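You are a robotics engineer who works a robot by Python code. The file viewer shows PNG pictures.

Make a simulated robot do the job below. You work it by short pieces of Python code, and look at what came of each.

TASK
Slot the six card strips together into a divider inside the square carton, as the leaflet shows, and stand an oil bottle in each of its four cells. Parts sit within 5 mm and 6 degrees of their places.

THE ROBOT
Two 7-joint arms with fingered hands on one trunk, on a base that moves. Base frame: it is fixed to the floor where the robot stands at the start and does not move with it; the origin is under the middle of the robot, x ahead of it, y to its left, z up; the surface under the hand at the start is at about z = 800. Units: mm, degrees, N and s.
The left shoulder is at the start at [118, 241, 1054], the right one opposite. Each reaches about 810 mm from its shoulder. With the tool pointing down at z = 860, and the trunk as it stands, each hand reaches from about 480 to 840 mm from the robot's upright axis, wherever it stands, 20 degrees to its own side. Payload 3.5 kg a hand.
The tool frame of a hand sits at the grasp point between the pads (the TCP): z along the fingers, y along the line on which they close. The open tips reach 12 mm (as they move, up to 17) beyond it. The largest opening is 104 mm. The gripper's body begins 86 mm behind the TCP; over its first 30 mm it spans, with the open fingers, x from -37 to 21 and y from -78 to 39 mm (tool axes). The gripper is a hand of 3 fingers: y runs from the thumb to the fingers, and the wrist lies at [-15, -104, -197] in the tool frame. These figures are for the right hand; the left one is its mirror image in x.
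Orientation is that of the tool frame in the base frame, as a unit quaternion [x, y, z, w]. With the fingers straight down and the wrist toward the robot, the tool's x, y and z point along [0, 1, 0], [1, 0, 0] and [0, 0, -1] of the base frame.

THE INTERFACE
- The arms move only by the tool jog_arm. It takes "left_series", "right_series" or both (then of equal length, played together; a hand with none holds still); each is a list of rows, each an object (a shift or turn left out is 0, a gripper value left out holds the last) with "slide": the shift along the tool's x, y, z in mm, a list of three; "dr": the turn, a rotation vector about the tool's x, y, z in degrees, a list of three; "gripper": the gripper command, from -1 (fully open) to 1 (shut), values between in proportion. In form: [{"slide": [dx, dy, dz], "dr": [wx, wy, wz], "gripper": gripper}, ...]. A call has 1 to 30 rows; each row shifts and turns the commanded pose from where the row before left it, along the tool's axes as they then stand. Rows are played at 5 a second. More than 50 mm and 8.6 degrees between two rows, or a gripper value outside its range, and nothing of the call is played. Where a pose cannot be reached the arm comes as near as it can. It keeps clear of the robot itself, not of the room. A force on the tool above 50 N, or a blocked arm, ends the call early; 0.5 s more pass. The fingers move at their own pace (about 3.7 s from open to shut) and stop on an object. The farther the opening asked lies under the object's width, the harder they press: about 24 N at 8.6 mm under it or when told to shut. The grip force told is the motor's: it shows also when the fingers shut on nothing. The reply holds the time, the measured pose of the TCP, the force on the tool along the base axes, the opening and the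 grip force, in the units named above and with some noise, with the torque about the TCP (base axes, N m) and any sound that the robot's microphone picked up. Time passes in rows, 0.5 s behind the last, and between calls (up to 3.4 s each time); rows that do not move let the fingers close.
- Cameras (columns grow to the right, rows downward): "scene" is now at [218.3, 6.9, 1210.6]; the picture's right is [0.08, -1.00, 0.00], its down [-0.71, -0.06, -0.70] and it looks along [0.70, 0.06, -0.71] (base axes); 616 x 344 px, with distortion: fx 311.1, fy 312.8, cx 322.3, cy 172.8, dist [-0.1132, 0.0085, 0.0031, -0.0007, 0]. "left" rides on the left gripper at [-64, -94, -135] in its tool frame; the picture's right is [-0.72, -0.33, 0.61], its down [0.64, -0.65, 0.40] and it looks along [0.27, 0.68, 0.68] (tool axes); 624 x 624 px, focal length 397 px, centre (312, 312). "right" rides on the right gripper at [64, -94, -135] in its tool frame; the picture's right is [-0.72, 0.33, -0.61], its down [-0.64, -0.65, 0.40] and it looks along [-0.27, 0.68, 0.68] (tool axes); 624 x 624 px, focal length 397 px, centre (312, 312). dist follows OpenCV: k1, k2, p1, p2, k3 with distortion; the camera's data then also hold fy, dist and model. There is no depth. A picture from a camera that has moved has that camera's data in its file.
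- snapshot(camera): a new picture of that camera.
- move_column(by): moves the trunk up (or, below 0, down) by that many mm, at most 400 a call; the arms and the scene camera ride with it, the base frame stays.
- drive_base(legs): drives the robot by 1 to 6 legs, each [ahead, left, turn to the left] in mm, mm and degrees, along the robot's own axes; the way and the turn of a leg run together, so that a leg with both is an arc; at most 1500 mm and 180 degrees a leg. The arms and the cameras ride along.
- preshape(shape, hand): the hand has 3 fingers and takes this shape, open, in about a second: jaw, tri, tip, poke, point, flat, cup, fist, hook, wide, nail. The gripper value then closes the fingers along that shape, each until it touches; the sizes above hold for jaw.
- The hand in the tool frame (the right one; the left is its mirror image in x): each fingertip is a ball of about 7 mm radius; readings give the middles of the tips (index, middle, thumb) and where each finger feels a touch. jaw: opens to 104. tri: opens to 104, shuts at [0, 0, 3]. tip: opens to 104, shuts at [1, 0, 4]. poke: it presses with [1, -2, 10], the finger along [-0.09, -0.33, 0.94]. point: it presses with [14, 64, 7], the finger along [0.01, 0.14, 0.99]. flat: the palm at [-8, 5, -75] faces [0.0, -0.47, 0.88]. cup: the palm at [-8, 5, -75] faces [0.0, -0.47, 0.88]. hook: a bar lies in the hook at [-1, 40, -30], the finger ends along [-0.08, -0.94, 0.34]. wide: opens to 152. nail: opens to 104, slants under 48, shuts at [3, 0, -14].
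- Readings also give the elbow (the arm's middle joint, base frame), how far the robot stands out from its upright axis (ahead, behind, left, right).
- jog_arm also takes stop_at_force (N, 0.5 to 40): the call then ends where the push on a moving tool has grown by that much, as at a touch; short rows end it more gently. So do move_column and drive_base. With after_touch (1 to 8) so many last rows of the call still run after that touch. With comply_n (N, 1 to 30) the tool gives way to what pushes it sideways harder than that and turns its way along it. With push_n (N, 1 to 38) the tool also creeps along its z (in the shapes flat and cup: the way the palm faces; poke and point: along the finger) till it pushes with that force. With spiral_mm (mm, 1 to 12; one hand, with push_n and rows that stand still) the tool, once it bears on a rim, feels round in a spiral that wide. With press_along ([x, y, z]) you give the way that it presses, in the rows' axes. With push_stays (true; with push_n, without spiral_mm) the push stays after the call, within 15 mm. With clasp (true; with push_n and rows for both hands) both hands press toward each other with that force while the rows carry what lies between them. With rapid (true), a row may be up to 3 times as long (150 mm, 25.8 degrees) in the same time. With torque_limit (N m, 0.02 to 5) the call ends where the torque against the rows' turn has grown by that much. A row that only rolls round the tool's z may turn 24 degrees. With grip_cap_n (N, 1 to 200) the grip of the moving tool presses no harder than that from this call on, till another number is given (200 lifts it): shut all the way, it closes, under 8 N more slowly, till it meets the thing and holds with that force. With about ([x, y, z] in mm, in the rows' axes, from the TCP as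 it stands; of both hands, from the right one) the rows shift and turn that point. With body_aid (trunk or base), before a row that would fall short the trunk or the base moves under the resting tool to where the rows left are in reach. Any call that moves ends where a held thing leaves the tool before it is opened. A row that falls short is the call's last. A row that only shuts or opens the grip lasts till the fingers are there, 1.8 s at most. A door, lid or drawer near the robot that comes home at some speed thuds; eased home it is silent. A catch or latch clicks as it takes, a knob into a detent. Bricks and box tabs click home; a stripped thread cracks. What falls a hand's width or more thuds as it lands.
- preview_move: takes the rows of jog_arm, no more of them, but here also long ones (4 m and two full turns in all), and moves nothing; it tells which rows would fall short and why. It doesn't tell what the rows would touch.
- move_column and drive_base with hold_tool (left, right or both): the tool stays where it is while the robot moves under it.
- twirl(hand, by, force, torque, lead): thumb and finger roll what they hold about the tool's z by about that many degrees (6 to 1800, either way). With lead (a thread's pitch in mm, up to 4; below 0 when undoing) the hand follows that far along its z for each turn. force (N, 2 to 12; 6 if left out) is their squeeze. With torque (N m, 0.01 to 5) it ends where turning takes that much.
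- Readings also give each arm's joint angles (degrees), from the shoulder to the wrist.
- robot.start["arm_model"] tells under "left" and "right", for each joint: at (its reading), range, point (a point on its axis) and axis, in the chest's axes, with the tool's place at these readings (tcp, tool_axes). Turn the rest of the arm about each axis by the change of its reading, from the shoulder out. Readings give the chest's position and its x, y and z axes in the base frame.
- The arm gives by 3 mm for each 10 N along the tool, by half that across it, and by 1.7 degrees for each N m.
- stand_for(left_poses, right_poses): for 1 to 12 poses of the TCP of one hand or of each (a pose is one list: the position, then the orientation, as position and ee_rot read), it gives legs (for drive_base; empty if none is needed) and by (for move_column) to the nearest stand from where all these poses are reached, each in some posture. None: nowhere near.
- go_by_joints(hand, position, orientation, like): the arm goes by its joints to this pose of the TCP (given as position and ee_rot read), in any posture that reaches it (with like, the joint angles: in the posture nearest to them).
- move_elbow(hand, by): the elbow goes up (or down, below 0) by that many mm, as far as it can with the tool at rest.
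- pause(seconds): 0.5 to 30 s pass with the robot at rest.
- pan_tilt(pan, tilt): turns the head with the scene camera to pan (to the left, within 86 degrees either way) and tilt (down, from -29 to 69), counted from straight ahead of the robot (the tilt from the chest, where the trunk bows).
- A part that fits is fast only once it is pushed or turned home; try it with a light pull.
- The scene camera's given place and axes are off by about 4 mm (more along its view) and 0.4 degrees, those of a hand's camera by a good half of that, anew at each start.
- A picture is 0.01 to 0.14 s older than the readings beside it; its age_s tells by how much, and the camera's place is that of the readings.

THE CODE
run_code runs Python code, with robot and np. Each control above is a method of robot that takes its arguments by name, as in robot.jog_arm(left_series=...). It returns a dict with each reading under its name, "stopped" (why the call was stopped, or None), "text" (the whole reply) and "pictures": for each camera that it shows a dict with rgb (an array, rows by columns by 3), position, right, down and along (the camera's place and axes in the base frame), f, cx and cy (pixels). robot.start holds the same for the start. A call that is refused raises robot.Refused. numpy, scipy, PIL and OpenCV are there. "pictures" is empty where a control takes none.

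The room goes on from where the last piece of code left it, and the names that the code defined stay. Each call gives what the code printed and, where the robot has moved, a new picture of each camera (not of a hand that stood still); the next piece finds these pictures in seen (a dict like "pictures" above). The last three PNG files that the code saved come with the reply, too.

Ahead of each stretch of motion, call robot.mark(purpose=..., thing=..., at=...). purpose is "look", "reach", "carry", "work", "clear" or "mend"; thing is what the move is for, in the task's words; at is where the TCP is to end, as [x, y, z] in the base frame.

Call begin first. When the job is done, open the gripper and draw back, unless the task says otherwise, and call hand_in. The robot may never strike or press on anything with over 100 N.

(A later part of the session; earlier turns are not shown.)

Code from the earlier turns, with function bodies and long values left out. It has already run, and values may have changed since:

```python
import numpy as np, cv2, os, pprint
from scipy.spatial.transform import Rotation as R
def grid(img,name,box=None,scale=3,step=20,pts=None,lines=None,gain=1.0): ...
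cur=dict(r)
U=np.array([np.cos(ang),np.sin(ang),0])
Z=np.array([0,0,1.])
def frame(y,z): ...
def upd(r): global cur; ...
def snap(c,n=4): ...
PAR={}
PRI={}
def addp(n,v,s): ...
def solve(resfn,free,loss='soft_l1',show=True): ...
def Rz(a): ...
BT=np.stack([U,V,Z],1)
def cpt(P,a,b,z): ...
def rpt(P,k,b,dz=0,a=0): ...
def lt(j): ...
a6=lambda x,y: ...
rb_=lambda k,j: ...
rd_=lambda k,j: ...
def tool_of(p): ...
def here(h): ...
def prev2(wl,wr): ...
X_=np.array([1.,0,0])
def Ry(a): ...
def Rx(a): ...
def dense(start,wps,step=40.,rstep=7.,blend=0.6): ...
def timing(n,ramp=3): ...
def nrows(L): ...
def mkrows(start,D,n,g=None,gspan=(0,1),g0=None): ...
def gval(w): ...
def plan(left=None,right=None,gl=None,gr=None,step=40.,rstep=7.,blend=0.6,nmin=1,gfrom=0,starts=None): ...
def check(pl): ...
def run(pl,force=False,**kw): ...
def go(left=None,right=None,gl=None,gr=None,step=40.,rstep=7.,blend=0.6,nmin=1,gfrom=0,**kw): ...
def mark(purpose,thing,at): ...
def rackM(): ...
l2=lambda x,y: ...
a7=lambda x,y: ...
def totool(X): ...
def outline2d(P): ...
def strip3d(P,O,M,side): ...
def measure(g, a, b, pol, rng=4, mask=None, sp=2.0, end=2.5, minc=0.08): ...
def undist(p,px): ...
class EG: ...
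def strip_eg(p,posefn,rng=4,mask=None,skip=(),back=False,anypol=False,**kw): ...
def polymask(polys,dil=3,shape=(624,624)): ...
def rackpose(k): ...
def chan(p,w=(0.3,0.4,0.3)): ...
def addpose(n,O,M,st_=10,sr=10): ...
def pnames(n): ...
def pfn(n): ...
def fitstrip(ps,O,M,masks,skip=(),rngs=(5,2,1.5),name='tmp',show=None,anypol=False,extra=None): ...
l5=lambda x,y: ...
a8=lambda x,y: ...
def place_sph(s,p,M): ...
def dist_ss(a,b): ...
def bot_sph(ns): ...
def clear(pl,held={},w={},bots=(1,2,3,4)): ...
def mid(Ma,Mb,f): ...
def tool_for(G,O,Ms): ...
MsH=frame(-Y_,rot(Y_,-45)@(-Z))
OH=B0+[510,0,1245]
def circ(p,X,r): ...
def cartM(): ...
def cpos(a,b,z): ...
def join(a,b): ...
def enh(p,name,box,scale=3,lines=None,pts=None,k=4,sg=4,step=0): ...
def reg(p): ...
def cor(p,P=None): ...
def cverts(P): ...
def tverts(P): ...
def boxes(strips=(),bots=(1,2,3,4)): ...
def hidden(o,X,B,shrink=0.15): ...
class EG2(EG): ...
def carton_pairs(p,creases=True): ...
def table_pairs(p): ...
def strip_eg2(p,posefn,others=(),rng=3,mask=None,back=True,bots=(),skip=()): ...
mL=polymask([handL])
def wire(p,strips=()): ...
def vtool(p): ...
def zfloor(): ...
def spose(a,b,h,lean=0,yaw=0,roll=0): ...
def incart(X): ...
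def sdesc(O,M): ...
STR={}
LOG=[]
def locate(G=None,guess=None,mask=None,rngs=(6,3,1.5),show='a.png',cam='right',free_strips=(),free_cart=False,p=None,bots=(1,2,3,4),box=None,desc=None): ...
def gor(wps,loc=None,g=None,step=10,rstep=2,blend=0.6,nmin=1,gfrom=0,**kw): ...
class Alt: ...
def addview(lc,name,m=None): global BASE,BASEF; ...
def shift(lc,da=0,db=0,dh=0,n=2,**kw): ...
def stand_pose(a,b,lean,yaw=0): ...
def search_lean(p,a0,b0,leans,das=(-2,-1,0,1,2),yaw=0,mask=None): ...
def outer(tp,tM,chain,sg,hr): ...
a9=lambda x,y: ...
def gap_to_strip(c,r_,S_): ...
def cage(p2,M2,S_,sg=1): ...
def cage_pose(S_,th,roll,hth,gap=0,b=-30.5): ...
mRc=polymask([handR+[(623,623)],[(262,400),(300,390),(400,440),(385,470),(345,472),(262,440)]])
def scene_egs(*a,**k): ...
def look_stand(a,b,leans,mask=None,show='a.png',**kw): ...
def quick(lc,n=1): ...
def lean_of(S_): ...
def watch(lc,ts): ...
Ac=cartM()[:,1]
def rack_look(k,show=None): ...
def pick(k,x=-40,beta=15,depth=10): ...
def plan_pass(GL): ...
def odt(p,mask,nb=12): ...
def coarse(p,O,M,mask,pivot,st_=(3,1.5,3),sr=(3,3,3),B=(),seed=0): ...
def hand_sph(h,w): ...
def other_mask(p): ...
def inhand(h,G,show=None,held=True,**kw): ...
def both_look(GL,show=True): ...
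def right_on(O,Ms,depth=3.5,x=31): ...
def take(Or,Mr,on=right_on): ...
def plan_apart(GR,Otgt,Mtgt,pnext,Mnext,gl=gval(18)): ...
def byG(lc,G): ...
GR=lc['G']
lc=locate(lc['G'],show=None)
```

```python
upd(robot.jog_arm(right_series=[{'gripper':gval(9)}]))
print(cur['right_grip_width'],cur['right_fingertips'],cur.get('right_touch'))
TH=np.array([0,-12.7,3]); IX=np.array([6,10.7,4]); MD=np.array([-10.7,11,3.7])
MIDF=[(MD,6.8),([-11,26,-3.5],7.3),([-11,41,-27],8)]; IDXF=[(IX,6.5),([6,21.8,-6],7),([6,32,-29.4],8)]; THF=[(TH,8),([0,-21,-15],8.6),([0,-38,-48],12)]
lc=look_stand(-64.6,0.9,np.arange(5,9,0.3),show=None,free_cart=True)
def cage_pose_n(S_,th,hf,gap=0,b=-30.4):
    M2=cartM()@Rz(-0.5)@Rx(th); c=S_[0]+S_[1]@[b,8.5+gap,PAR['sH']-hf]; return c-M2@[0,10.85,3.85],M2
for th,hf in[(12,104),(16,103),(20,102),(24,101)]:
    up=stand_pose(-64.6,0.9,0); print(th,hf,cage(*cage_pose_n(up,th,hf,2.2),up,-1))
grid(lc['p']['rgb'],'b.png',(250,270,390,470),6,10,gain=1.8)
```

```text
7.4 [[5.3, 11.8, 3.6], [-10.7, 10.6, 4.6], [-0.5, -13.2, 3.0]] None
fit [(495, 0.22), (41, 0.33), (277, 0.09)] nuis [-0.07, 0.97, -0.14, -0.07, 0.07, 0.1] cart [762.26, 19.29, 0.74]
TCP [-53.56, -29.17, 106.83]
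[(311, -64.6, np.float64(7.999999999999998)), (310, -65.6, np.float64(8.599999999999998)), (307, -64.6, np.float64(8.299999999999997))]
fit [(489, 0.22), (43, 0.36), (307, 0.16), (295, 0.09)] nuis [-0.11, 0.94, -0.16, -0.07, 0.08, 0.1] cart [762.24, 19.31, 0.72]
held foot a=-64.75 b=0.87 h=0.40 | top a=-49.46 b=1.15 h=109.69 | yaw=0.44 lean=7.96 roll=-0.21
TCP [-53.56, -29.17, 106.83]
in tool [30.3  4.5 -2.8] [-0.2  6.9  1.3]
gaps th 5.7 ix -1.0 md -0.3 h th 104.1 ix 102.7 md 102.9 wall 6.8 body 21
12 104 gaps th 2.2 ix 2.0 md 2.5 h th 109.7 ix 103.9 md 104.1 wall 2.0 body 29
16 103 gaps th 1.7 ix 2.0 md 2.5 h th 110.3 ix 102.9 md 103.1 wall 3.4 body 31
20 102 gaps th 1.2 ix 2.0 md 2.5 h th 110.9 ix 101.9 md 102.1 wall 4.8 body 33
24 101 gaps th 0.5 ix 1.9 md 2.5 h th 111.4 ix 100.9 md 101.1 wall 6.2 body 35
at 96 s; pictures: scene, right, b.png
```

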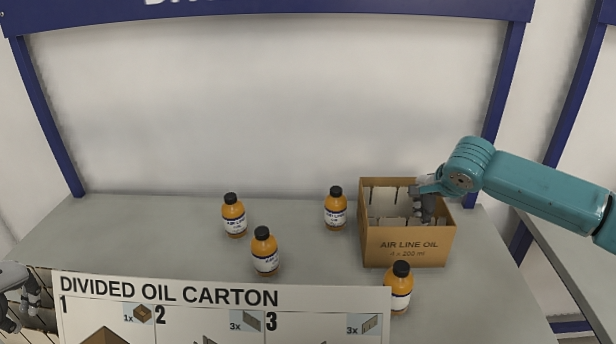

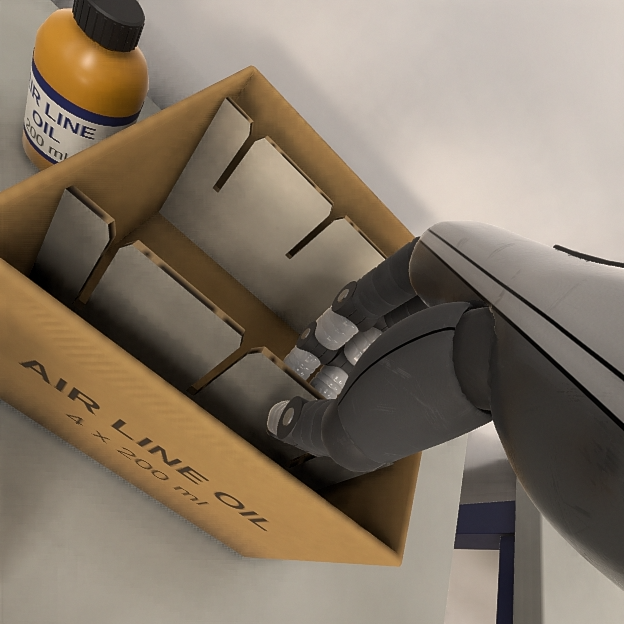

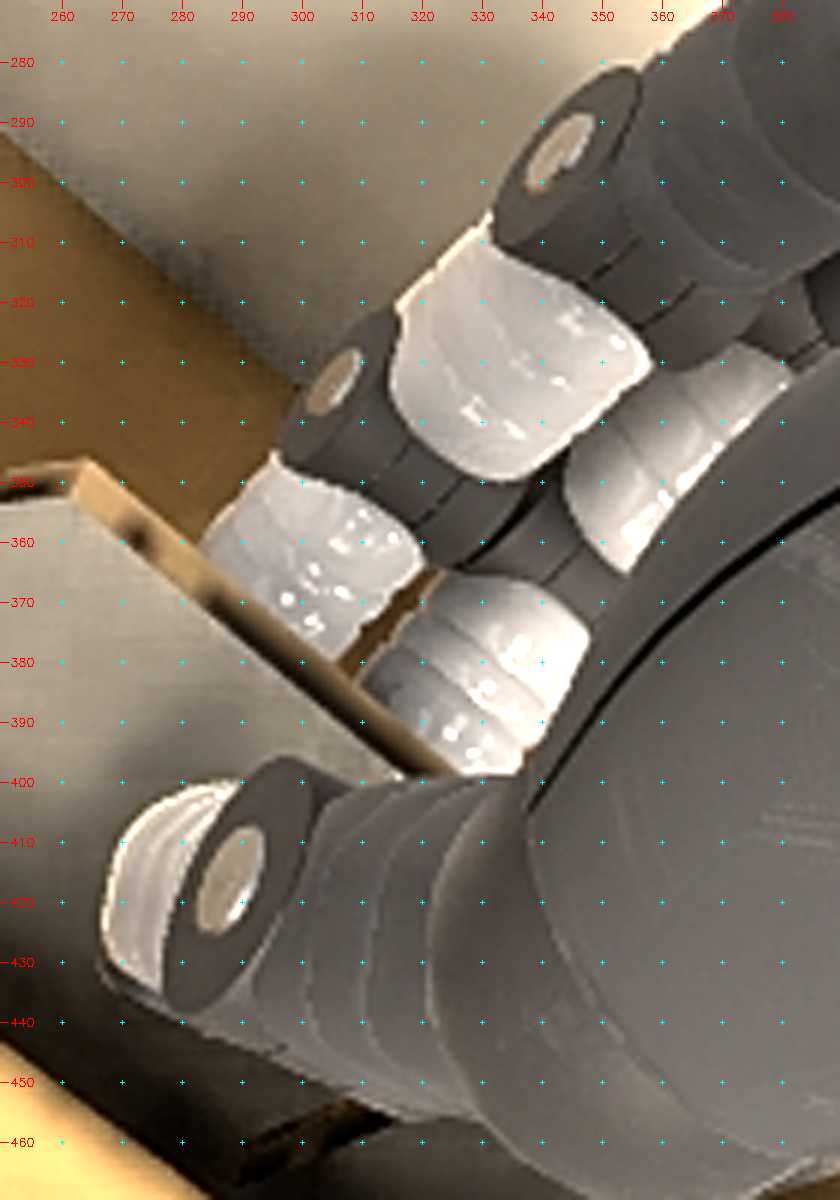

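```python
IX=np.array([6,11.9,4]); MD=np.array([-10.7,11.3,3.7])
w1=cage_pose_n(stand_pose(-64.7,0.9,7),14,102.3,-0.4); w2=cage_pose_n(stand_pose(-64.7,0.9,3.3),20,102,-0.4)
pl=plan(right=[w1,w2],step=1.8,rstep=2.0,blend=0.8,starts={'right':lc['tool']}); clear(pl)
run(pl,stop_at_force=3); print(cur['right_contact_force'],cur.get('right_touch'))
lc=look_stand(-64.7,0.9,np.arange(-1.5,6,0.3),show=None)
```

```text
13 rows {'right-carton': (9, 1)}
[-0.2, 0.1, -0.4] None
fit [(441, 0.21), (27, 0.51), (288, 0.1)] nuis [-0.86, 0.79, -0.1, 0.02, -0.05, 0.09] cart [762.24, 19.31, 0.72]
TCP [-60.4, -29.72, 108.62]
[(219, -63.7, np.float64(2.700000000000001)), (218, -64.7, np.float64(3.3000000000000007)), (218, -65.7, np.float64(3.9000000000000004))]
fit [(435, 0.2), (29, 0.51), (215, 0.13), (361, 0.12)] nuis [-0.91, 0.76, -0.08, 0.01, -0.04, 0.09] cart [762.24, 19.31, 0.72]
held foot a=-64.66 b=0.88 h=0.41 | top a=-58.71 b=1.08 h=110.62 | yaw=0.33 lean=3.09 roll=-0.12
TCP [-60.4, -29.71, 108.6]
in tool [30.8  1.3 -2.6] [ -0.1 -16.8   1.2]
gaps th 4.4 ix 0.2 md 0.1 h th 110.1 ix 100.8 md 101.3 wall 7.1 body 33
at 99 s; pictures: scene, right
```

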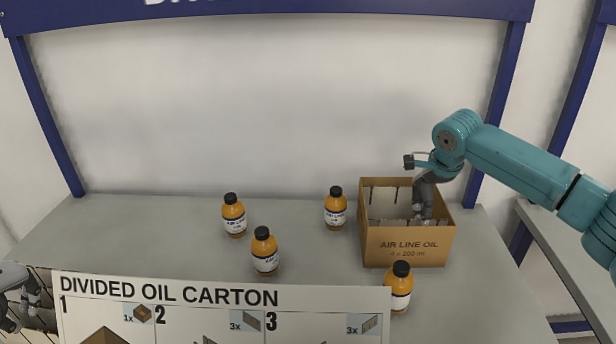

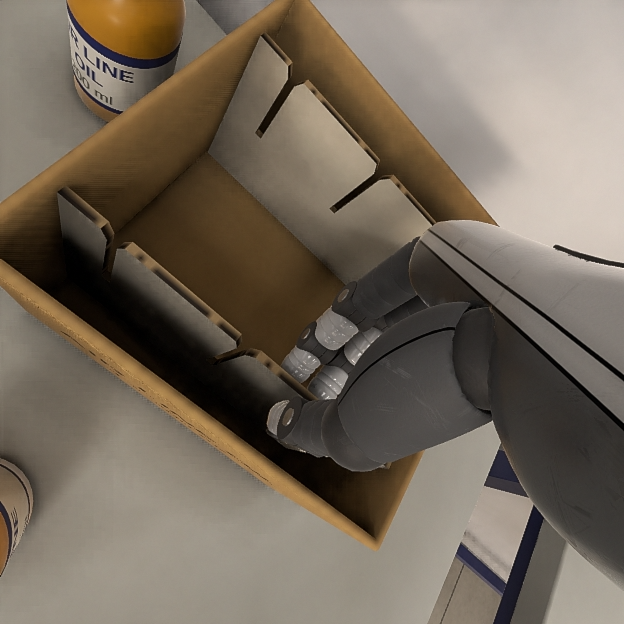

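```python
shift(lc,-3.2,0,0.5,n=5); upd(robot.pause(seconds=3))
lc=look_stand(-64.7,0.9,np.arange(-2,4,0.3),show=None)
```

```text
fit [(430, 0.19), (30, 0.57), (285, 0.1)] nuis [-0.7, 1.26, 0.06, 0.02, 0.04, 0.13] cart [762.24, 19.31, 0.72]
TCP [-63.85, -28.9, 109.61]
[(208, -65.7, np.float64(0.7000000000000002)), (206, -64.7, np.float64(0.10000000000000053)), (204, -63.7, np.float64(-0.4999999999999998))]
fit [(428, 0.18), (31, 0.57), (201, 0.14), (358, 0.11)] nuis [-0.73, 1.24, 0.08, 0.02, 0.05, 0.13] cart [762.24, 19.31, 0.72]
held foot a=-64.52 b=1.00 h=0.48 | top a=-64.90 b=1.07 h=110.84 | yaw=0.31 lean=-0.20 roll=-0.04
TCP [-63.85, -28.88, 109.59]
in tool [30. -1. -1.] [ -0.1 -20.1   1.2]
gaps th 1.7 ix 2.4 md 2.3 h th 111.1 ix 101.8 md 102.3 wall 3.7 body 33
at 104 s; pictures: scene
```

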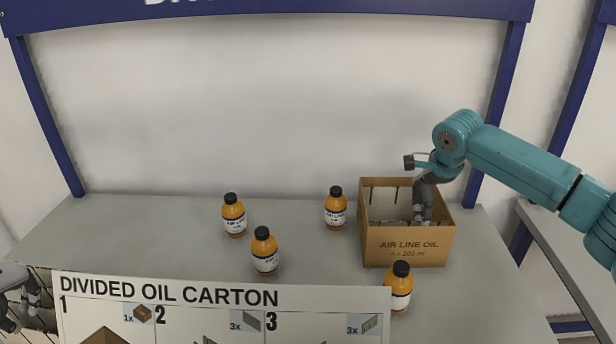

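```python
tp,tM=lc['tool']; mark('clear','card strip',tp+Z*32)
gor([(tp+Z*8+Ac*0.3,tM),(tp+Z*32+Ac*3,tM)],lc,step=3)
lc=look_stand(-64.7,0.9,np.arange(-2,2.1,0.3),show=None)
```

```text
fit [(402, 0.18), (45, 0.52), (243, 0.09)] nuis [-2.3, 1.74, -0.87, 0.02, 0.05, 0.11] cart [762.24, 19.31, 0.72]
TCP [-60.32, -30.31, 140.53]
[(184, -64.7, np.float64(0.10000000000000053)), (182, -65.7, np.float64(0.7000000000000002)), (180, -63.7, np.float64(-0.4999999999999998))]
fit [(403, 0.19), (47, 0.52), (179, 0.12), (307, 0.11)] nuis [-2.38, 1.72, -0.84, 0.01, 0.06, 0.11] cart [762.24, 19.31, 0.72]
held foot a=-64.08 b=1.29 h=1.06 | top a=-65.00 b=0.89 h=111.42 | yaw=0.25 lean=-0.48 roll=0.21
TCP [-60.32, -30.29, 140.48]
in tool [31.2  5.9 28.8] [  0.2 -20.3   1. ]
gaps th 23.3 ix 18.2 md 18.6 h th 142.0 ix 132.7 md 133.2 wall 1000000089.6 body 64
at 107 s; pictures: scene, right
```

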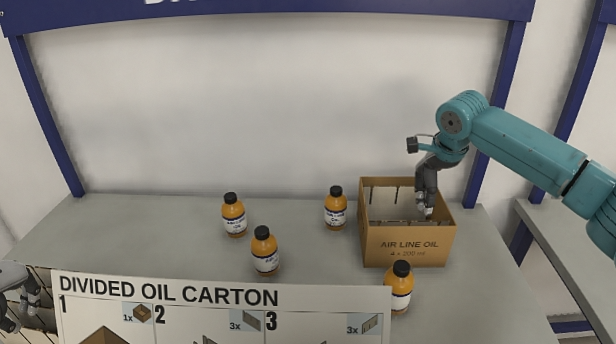

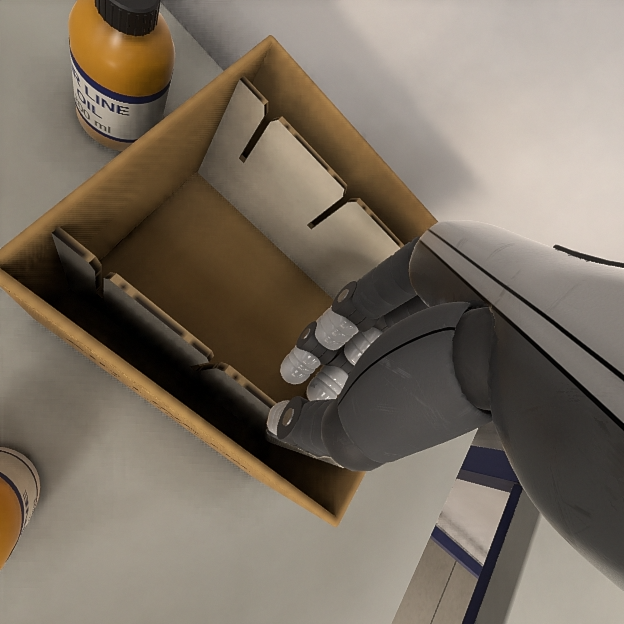

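```python
SF={}
def add_lower(n,a,b,y):
    for k,v,s_ in(('a',a,1.5),('b',b,1.0),('y',y,0.7),('l',0,1)): addp(f'{n}_{k}',v,s_)
    def f(P):
        M=frame(BT@Rz(P['ca'])@X_,-Z)@Rz(P[n+'_y'])@Rx(P[n+'_l']); return cpt(P,P[n+'_a'],P[n+'_b'],P['zt']+P['cf'])-M[:,2]*P['sH'],M
    SF[n]=f
add_lower('far',65.1,0.45,-0.05); add_lower('near',-64.8,1.0,0.3)
def locate(G=None,guess=None,mask=None,rngs=(6,3,1.5),show=None,cam='right',free=(),free_cart=False,p=None,bots=(1,2,3,4),box=(0,0,624,624),desc=None,quiet=False):
    p=p or snap(cam); mask=(mRc if cam=='right' else mL) if mask is None else mask; fr=reg(p)+list(free); desc=desc or sdesc
    FN=dict(SF)
    if G is not None:
        tp,tM=tool_of(p); addpose('ing',G[0],G[1])
        def hf(P):
            P2=dict(P)
            for n in pnames(cam): P2[n]=0
            tp,tM=tool_of(cor(p,P2)); g0,g1=pfn('ing')(P); return tp+tM@g0,tM@g1
        FN['held']=hf; fr+=pnames('ing')
    elif guess is not None: addpose('held',*guess); FN['held']=pfn('held'); fr+=pnames('held')
    for n in free: PRI[n]=(PAR[n],PRI[n][1])
    if free_cart:
        for n,s_ in(('cu',2),('cv',2),('ca',1)): PRI[n]=(PAR[n],s_)
        fr=fr+['cu','cv','ca']
    for k,rg in enumerate(rngs):
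        SP={n:FN[n](PAR) for n in FN}
        E=scene_egs(p,list(SP.values()),mask,rg,creases=rg<=3 and len(SF)<2,bots=bots)+[strip_eg2(p,FN[n],[SP[m] for m in FN if m!=n],min(rg,4),mask,back=rg<2) for n in FN if n=='held' or rg<=4]
        f=lambda P:np.concatenate([e.res(P) for e in E]); solve(f,fr,loss='cauchy',show=False)
    [e.prune(0.8) for e in E]; s=solve(f,fr,show=False); SP={n:FN[n](PAR) for n in FN}
    STR.clear(); STR.update({n:SP[n] for n in SF})
    tp,tM=vtool(p); out=dict(p=p,tool=(tp,tM),E=E,SP=SP)
    if not quiet: print('fit',[(len(e.px),round(float(np.sqrt(np.mean(e.res(PAR)**2))*e.sig),2) if len(e.px) else 0) for e in E],'nuis',np.round([PAR[n] for n in reg(p)],2).tolist(),'cart',np.round([PAR[n] for n in('cu','cv','ca')],2).tolist(),{n:round(PAR[n],2) for n in free},'TCP',np.round(incart(tp),2).tolist())
    if 'held' in SP:
        O,M=SP['held']; out['G']=(tM.T@(O-tp),tM.T@M); out['S']=(O,M); print(desc(O,M),'| in tool',out['G'][0],R.from_matrix(out['G'][1]).as_euler('YXZ',degrees=True))
    if show: grid(p['rgb'],show,box,2.2,0,pts=np.vstack([e.px for e in E])[::3],lines=wire(p,list(SP.values())),gain=1.3)
    LOG.append(out); return out
def look_stand(a,b,leans,show=None,**kw):
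    p=snap('right'); l=locate(p=p,rngs=(8,5),quiet=True); LOG.pop()
    g_=search_lean(p,a,b,leans,das=(-0.6,0,0.6),mask=mRc); l=locate(guess=g_,p=p,rngs=(3,2,1.5),show=show,**kw); print(cage(*l['tool'],l['S'],1 if a>0 else -1)); return l
ps=[l['p'] for l in LOG[-2:]]; LOW=[f'{n}_{k}' for n in('far','near') for k in'aby']
for p in ps: l=locate(p=p,rngs=(3,1.5),free=LOW); LOG.pop()
PAR['left_t1']-=0.8;PAR['left_t2']-=0.6
pick(2)
GLn=(np.array([41.4,0.4,1.8]),R.from_euler('YXZ',[-16,4.3,0],degrees=True).as_matrix())
pl=plan_pass(GLn); clear(pl,{'left':GLn},{'right':22}); print(check(pl))
```

```text
fit [(414, 0.16), (13, 0.51), (358, 0.1), (202, 0.16)] nuis [-0.43, 1.33, 0.08, 0.04, -0.04, 0.11] cart [762.24, 19.31, 0.72] {'far_a': 65.18, 'far_b': 0.39, 'far_y': -0.23, 'near_a': -64.77, 'near_b': 1.09, 'near_y': 0.28} TCP [-63.84, -28.93, 109.6]
fit [(384, 0.16), (35, 0.56), (307, 0.11), (178, 0.14)] nuis [-2.05, 1.82, -0.86, 0.03, -0.01, 0.11] cart [762.24, 19.31, 0.72] {'far_a': 65.28, 'far_b': 0.34, 'far_y': -0.21, 'near_a': -64.77, 'near_b': 1.03, 'near_y': 0.28} TCP [-60.29, -30.38, 140.53]
rms 0.77 tmp_t0=-1.19(0.07) tmp_t1=-1.39(0.08) tmp_t2=-1.52(0.14) tmp_r0=0.01(0.08) tmp_r1=-0.09(0.06) tmp_r2=0.11(0.04)
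n [301]
vs model [-1.2 -1.4 -1.5] [ 0.  -0.1  0.1]
rms 0.72 tmp_t0=-0.77(0.08) tmp_t1=-2.09(0.08) tmp_t2=-1.75(0.11) tmp_r0=0.03(0.08) tmp_r1=-0.04(0.05) tmp_r2=0.22(0.04)
n [301]
vs model [-0.8 -2.1 -1.7] [ 0.  -0.   0.2]
trim [-0.4  1.9  0.5]
0.0 7.5 [[-6.1, 1.4, 5.1], [10.9, 1.3, 5.1], [0.2, -3.5, 3.6]] [0.5, -0.4, 1.0]
29 rows {'left-leaf': (55, 0), 'leftobj-leaf': (45, 17), 'right-carton': (23, 0), 'left-right': (42, 26), 'leftobj-right': (25, 27)}
(True, ['every row is in reach'])
at 111 s; pictures: scene, left
```

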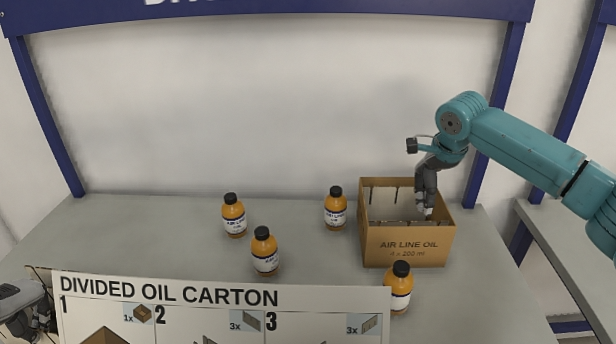

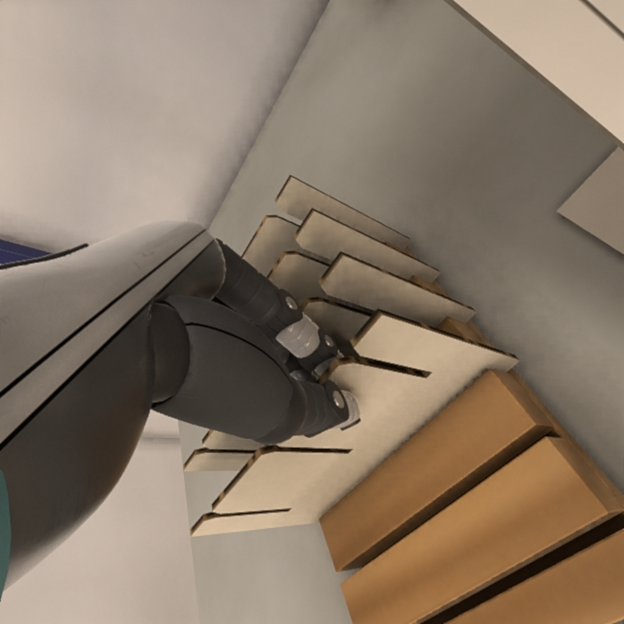

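```python
mark('carry','card strip',tool_for(GLn,OH,MsH)[0])
run(pl); print(cur['left_grasp_force'],cur.get('left_touch'))
GL,GR,Or,Mr=both_look(GLn)
```

```text
10.1 [[-6.7, 2.7, 2.8], [11.1, 2.2, 4.3], [-0.2, -2.9, 3.3]]
coarse [ 0.9  2.2 -0.7 -2.3 -0.7 -2. ] score 0.08
left n 404 rms 0.26 strip in tool [42.2  0.5  1.9] [-16.7   1.9  -1.9] TCP in strip [-40.9  -1.5  10.4]
coarse [ 1.  -1.   1.2  0.2  0.3  0. ] score 0.09
right n 251 rms 0.13 strip in tool [28.5 -3.8 40.6] [  0.4   6.1 176.2] TCP in strip [ 28.1   2.4 -41. ]
left vs right [ 0.8 -0.7  1. ] [0.2 0.2 0. ]
at 117 s; pictures: scene, right, left, a.png, b.png
```

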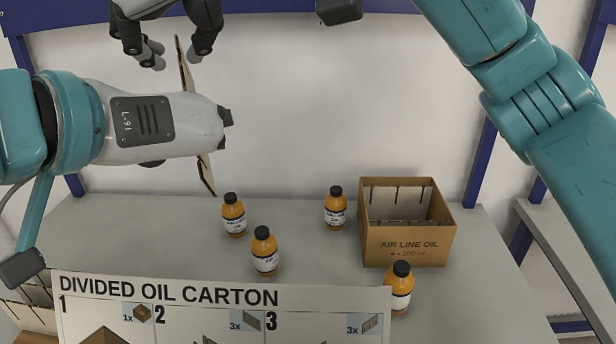

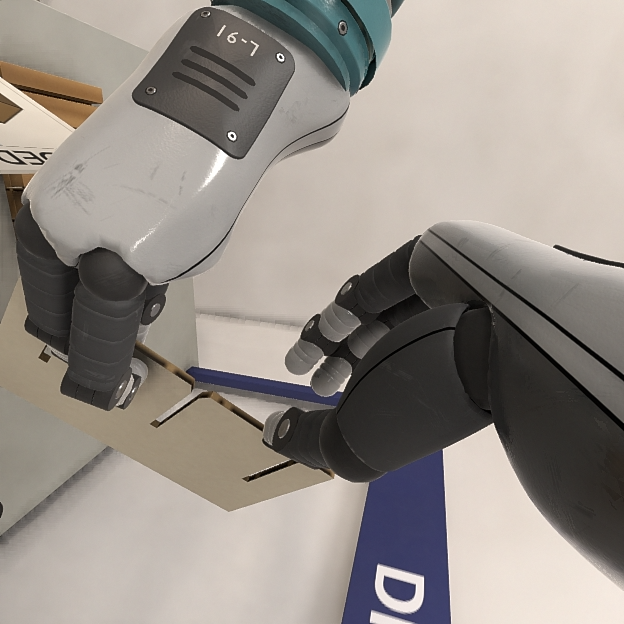

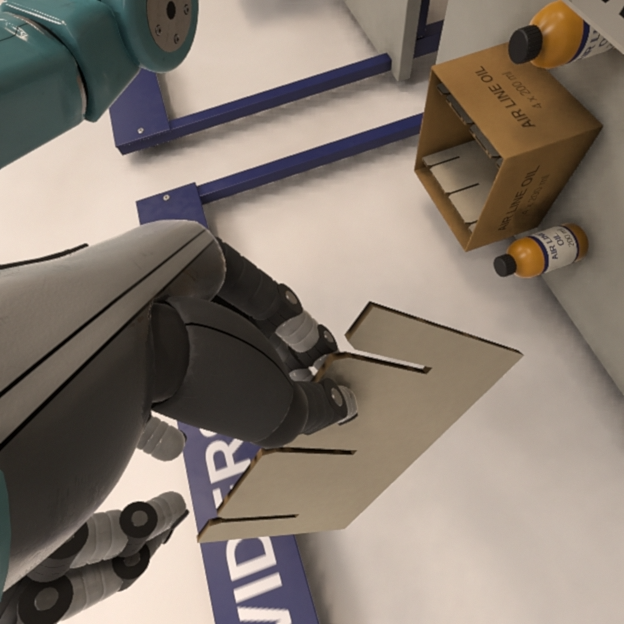

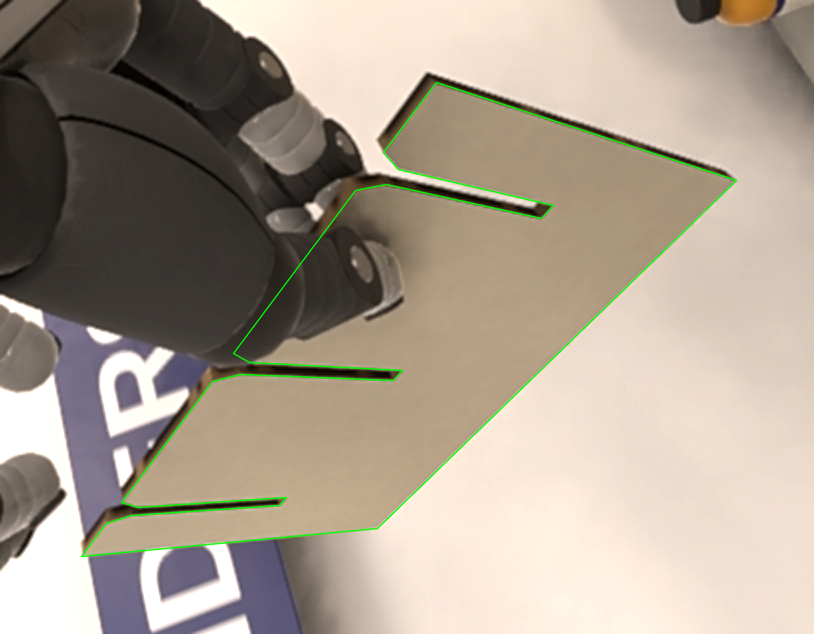

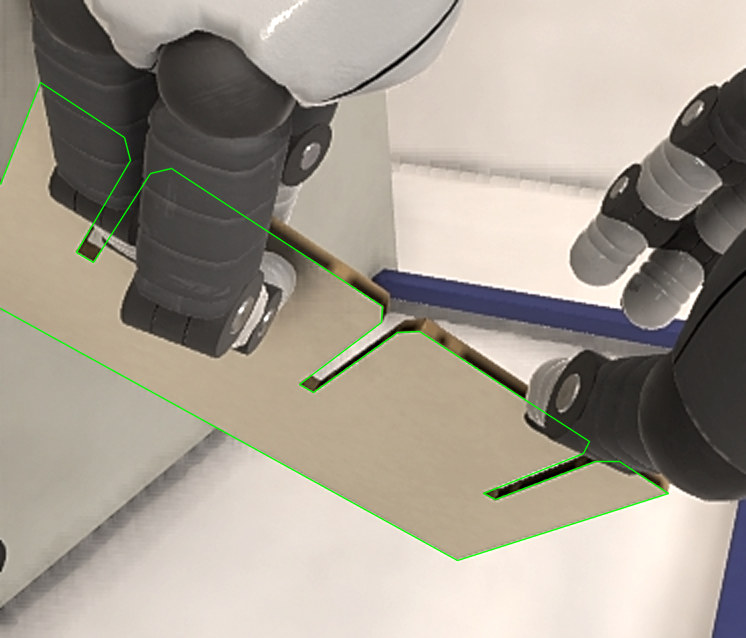

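```python
GR,Or,Mr=take(Or,Mr)
GR=(GR[0],GR[1]@Rz(180))
pg=rpt(PAR,3,33,-10)+U*-2; ML=rackM()
pl=plan_apart(GR,*spose(0,0.3,138,yaw=-12),pg+Z*40,ML); clear(pl,{'right':GR},{'left':18,'right':4}); print(check(pl))
```

```text
coarse [-1.  -0.4  0.5 -2.1  0.3 -0.7] score 0.11
right n 272 rms 0.12 strip in tool [32.5  0.6 -4.5] [ -0.2   6.1 177.8] TCP in strip [32.4  1.4  4.6]
trim [ 1.5  1.8 -0.9]
9.6 [[6.4, 1.2, 3.5], [-11.7, 1.0, 4.2], [0.1, -3.6, 4.5]] [0.3, 0.1, -0.6]
coarse [ 1.1  1.5  2.2 -0.5 -0.7  0.9] score 0.12
right n 277 rms 0.12 strip in tool [31.1 -0.6 -2.8] [  0.5   6.6 178.8] TCP in strip [31.2 -0.3  2.4]
27 rows {'rightobj-carton': (15, 26), 'left-right': (38, 0), 'left-rightobj': (7, 2)}
(True, ['every row is in reach'])
at 120 s; pictures: scene, right
```

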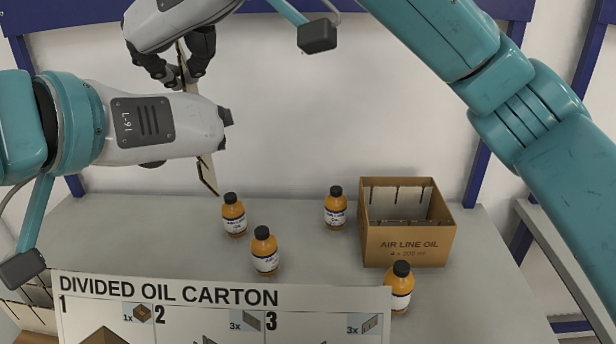

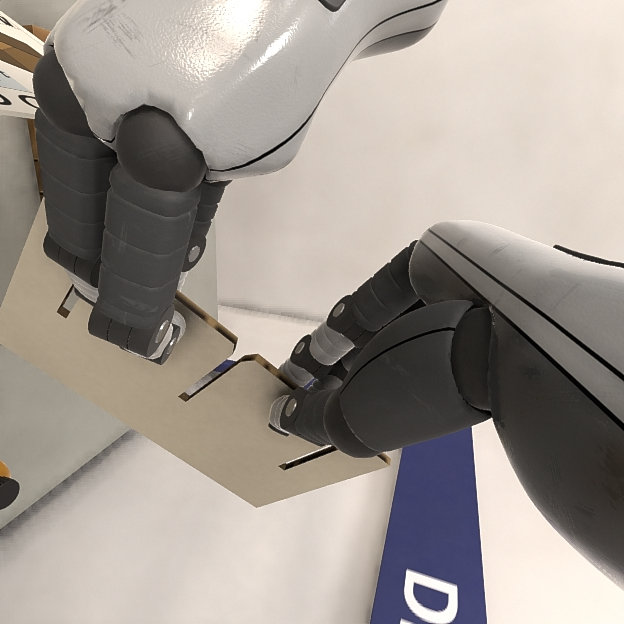

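```python
mark('carry','card strip',cpos(0,-31,910))
run(pl); print(cur['right_grasp_force'],cur.get('right_touch'))
GR,Or,Mr,p=inhand('right',GR)
lc=locate(GR,p=p,show='a.png'); GR=lc['G']
f=incart(lc['S'][0]); assert abs(f[0])<8 and abs(f[1])<8 and len(lc['E'][0].px)>100
gor([tool_for(GR,*spose(0,0.3,126,yaw=-12)),tool_for(GR,*spose(0,0.3,16,yaw=-12))],lc,step=6,rstep=1.5,blend=0.4,stop_at_force=3)
lc=locate(GR,show='b.png',free=LOW)
```

```text
10.0 [[7.5, 1.7, 2.8], [-10.6, 2.0, 3.0], [1.0, -2.5, 3.2]]
coarse [ 0.7  0.7 -2.  -0.9 -0.3 -0.4] score 0.07
right n 455 rms 0.16 strip in tool [31.8 -0.  -4.4] [ 0.3  5.6 -1.6] TCP in strip [-31.8  -0.4   4.3]
fit [(53, 0.15), (192, 0.23), (35, 0.13), (110, 0.15), (455, 0.16)] nuis [-0.71, 0.53, 0.55, 0.1, 0.17, 0.07] cart [762.24, 19.31, 0.72] {} TCP [2.51, -30.29, 245.17]
foot a=-2.33 b=0.25 h=138.78 | top a=-3.92 b=0.93 h=249.13 | yaw=-12.35 lean=-0.73 roll=-0.52 | in tool [31.8 -0.  -4.4] [ 0.3  5.6 -1.6]
Traceback (most recent call last):
  File "code77", line 6, in <module>
    f=incart(lc['S'][0]); assert abs(f[0])<8 and abs(f[1])<8 and len(lc['E'][0].px)>100
                                 ^^^^^^^^^^^^^^^^^^^^^^^^^^^^^^^^^^^^^^^^^^^^^^^^^^^^^^
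AssertionError
at 127 s; pictures: scene, right, left, a.png
```

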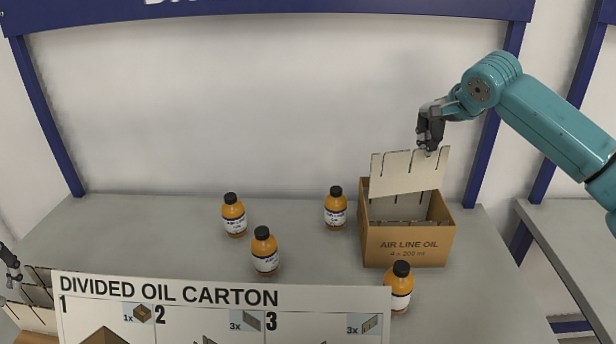

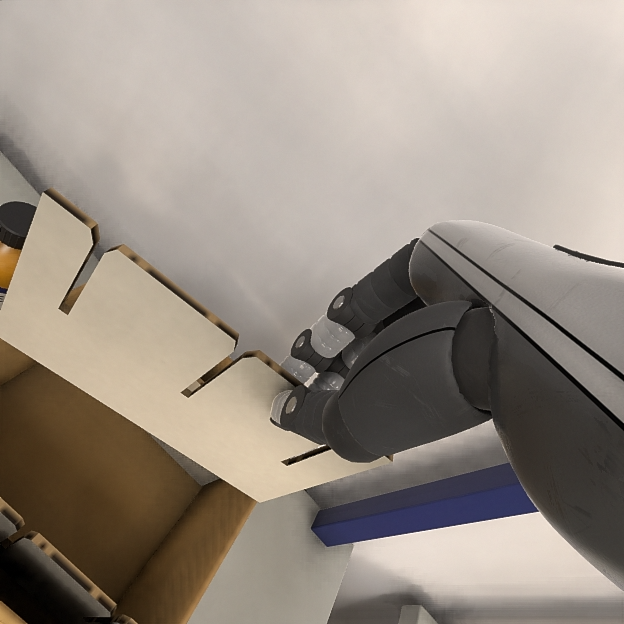

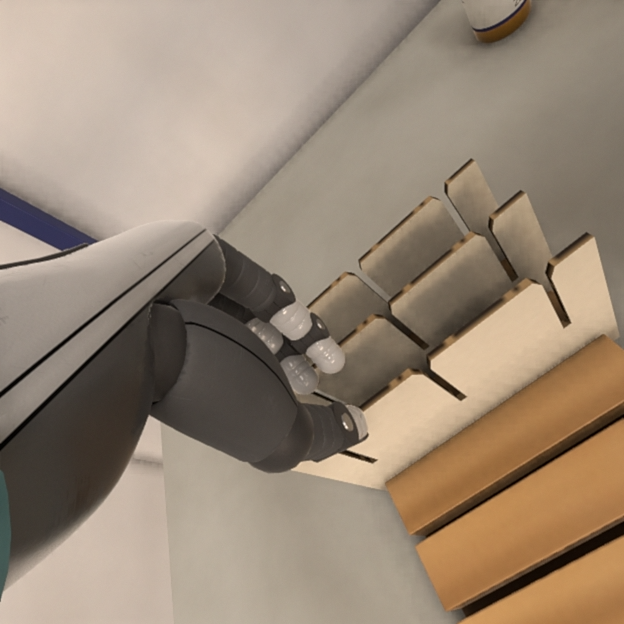

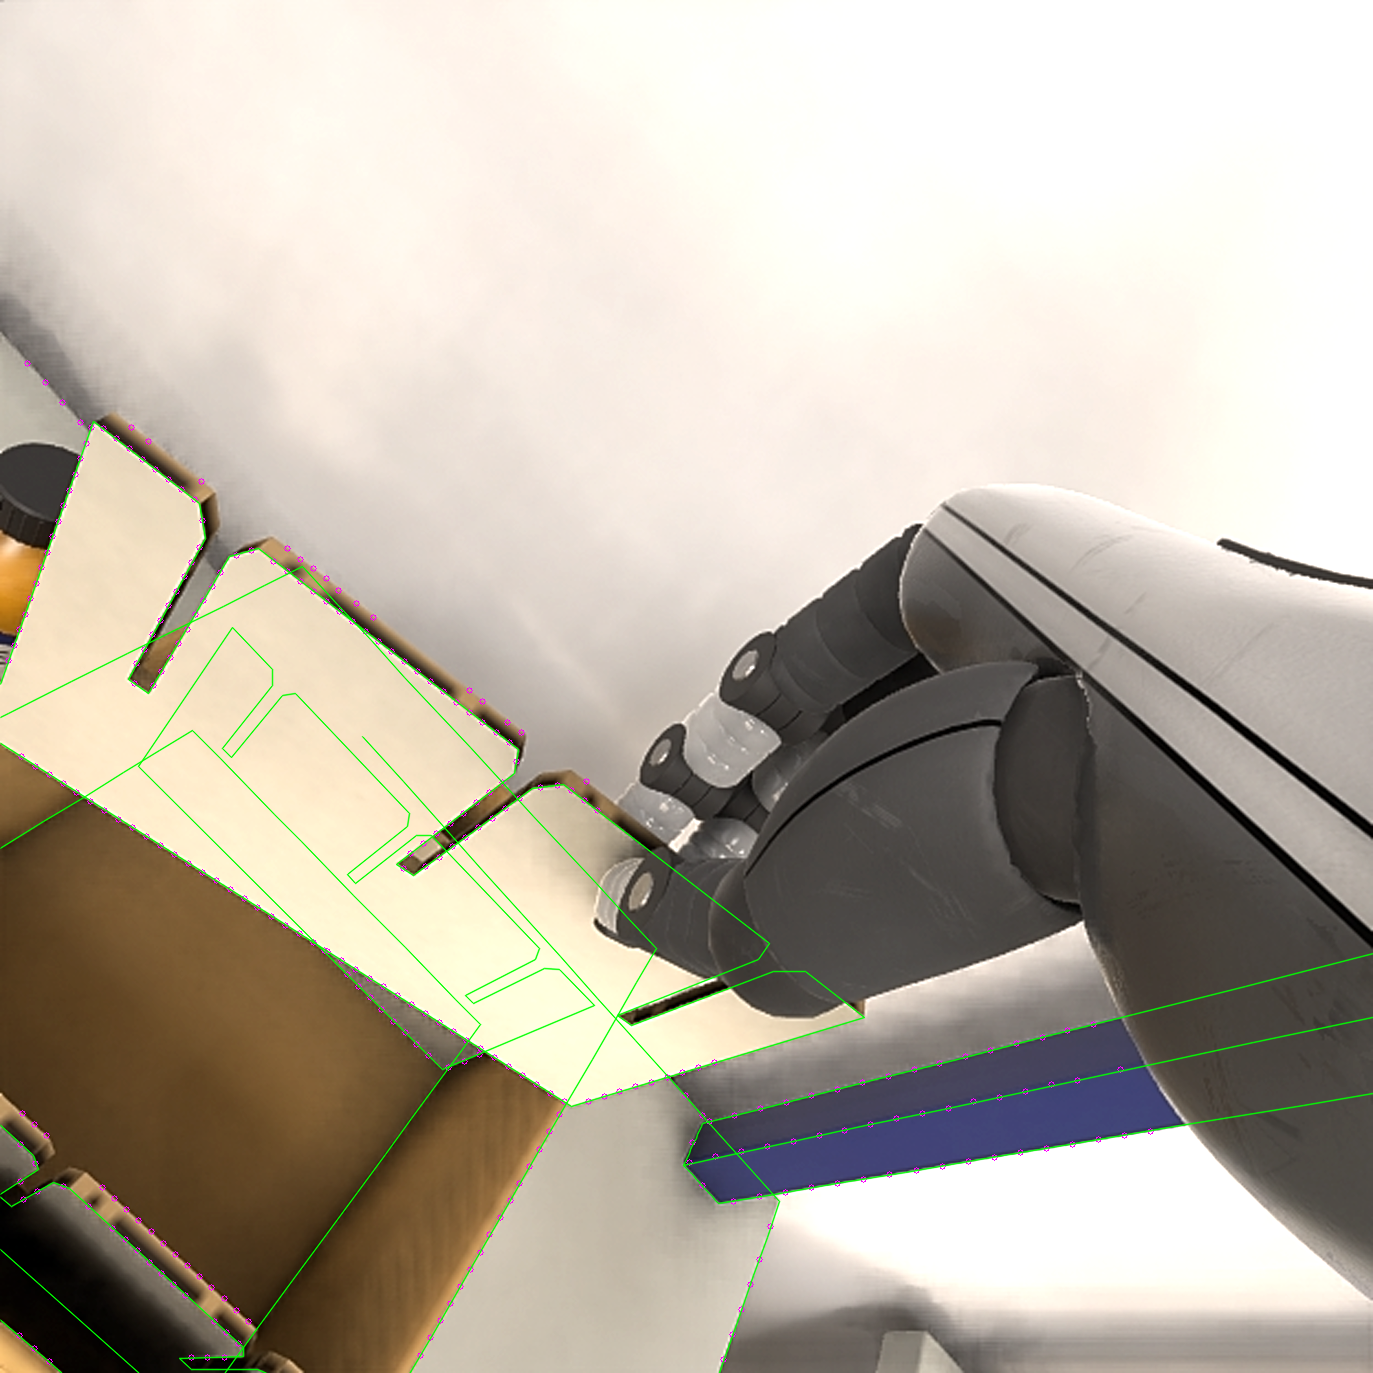

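```python
CMD=[lc['tool']]
def servo(targets,G,K=0.5,look=True,lk={},**kw):
    wps=[tool_for(G,*t) for t in targets]
    r=gor(wps,dict(tool=CMD[0]),**kw); CMD[0]=wps[-1]
    l=locate(G,**lk); v=l['tool']; k=1 if r['stopped'] else K
    print('   arm error',(v[0]-CMD[0][0])@(BT@Rz(PAR['ca'])),np.round(R.from_matrix(CMD[0][1].T@v[1]).as_rotvec(degrees=True),2).tolist(),'F',cur['right_contact_force'])
    CMD[0]=(CMD[0][0]+k*(v[0]-CMD[0][0]),mid(CMD[0][1],v[1],k)); return l
lc=servo([spose(0,0.3,126,yaw=-12),spose(0,0.3,16,yaw=-12)],GR,step=6,rstep=1.5,blend=0.4,stop_at_force=3,lk=dict(show='b.png',free=LOW))
```

```text
fit [(217, 0.13), (102, 0.4), (231, 0.11), (257, 0.24), (475, 0.09)] nuis [-0.41, -0.0, -0.96, 0.03, 0.04, 0.12] cart [762.24, 19.31, 0.72] {'far_a': 65.1, 'far_b': 0.48, 'far_y': -0.16, 'near_a': -64.77, 'near_b': 1.03, 'near_y': 0.28} TCP [6.41, -32.73, 122.67]
foot a=1.32 b=-0.96 h=16.77 | top a=0.21 b=-1.50 h=127.13 | yaw=-11.83 lean=-0.62 roll=0.16 | in tool [31.8 -0.1 -4.5] [ 0.3  5.2 -1.6]
   arm error [ 0.2 -1.8  0.6] [-0.18, 0.2, 0.12] F [0.3, -0.5, -0.3]
at 133 s; pictures: scene, right, b.png
```

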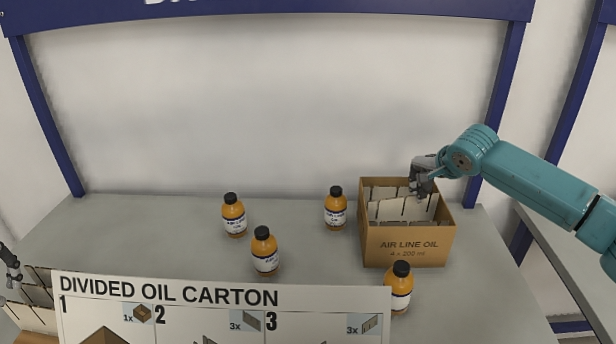

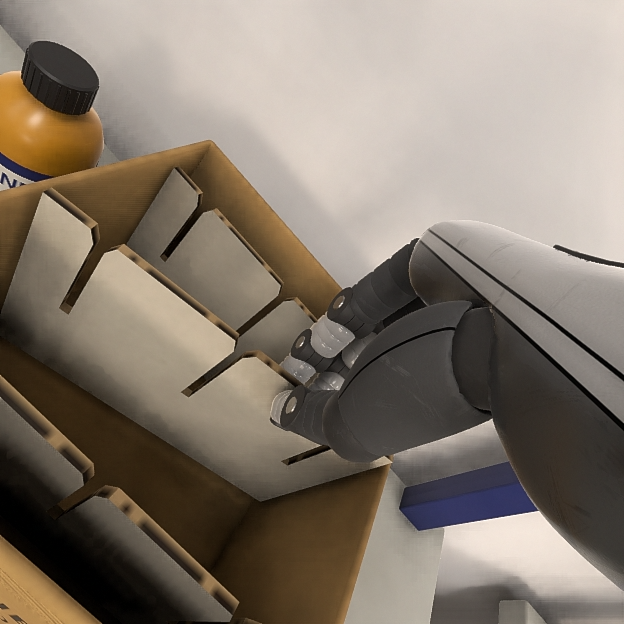

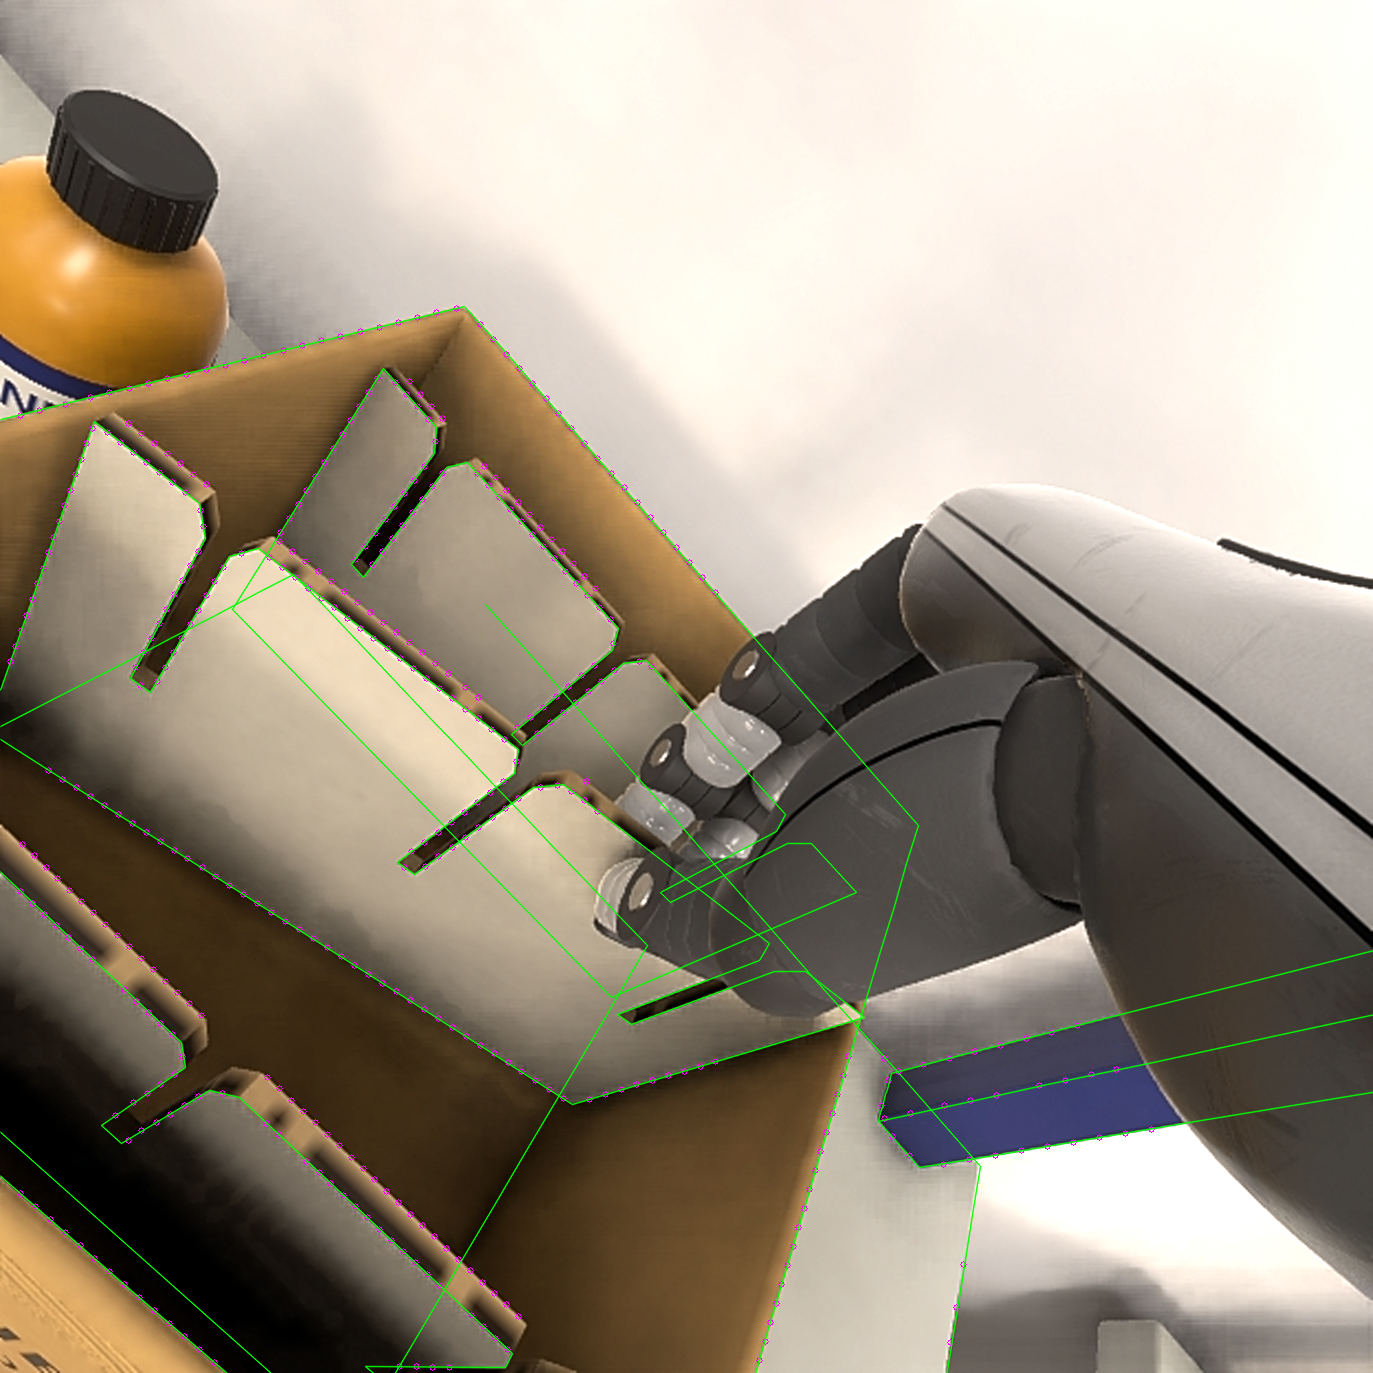

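```python
GR=lc['G']
lc=servo([spose(0.2,0.4,7,yaw=-0.5),spose(0.2,0.4,2.5)],GR,step=3,rstep=1.5,blend=0.5,stop_at_force=3,K=0.4)
```

```text
fit [(234, 0.2), (47, 0.53), (281, 0.12), (341, 0.22), (477, 0.1)] nuis [-0.09, 1.71, 0.24, 0.05, -0.13, 0.04] cart [762.24, 19.31, 0.72] {} TCP [0.97, -31.0, 108.73]
foot a=1.19 b=0.35 h=2.61 | top a=1.15 b=0.72 h=112.97 | yaw=-0.27 lean=-0.02 roll=-0.19 | in tool [31.7 -0.4 -4.5] [ 0.3  5.  -2. ]
   arm error [1.2 0.5 0.2] [0.11, -0.21, 0.13] F [-0.1, -0.4, 0.2]
at 136 s; pictures: scene, right
```

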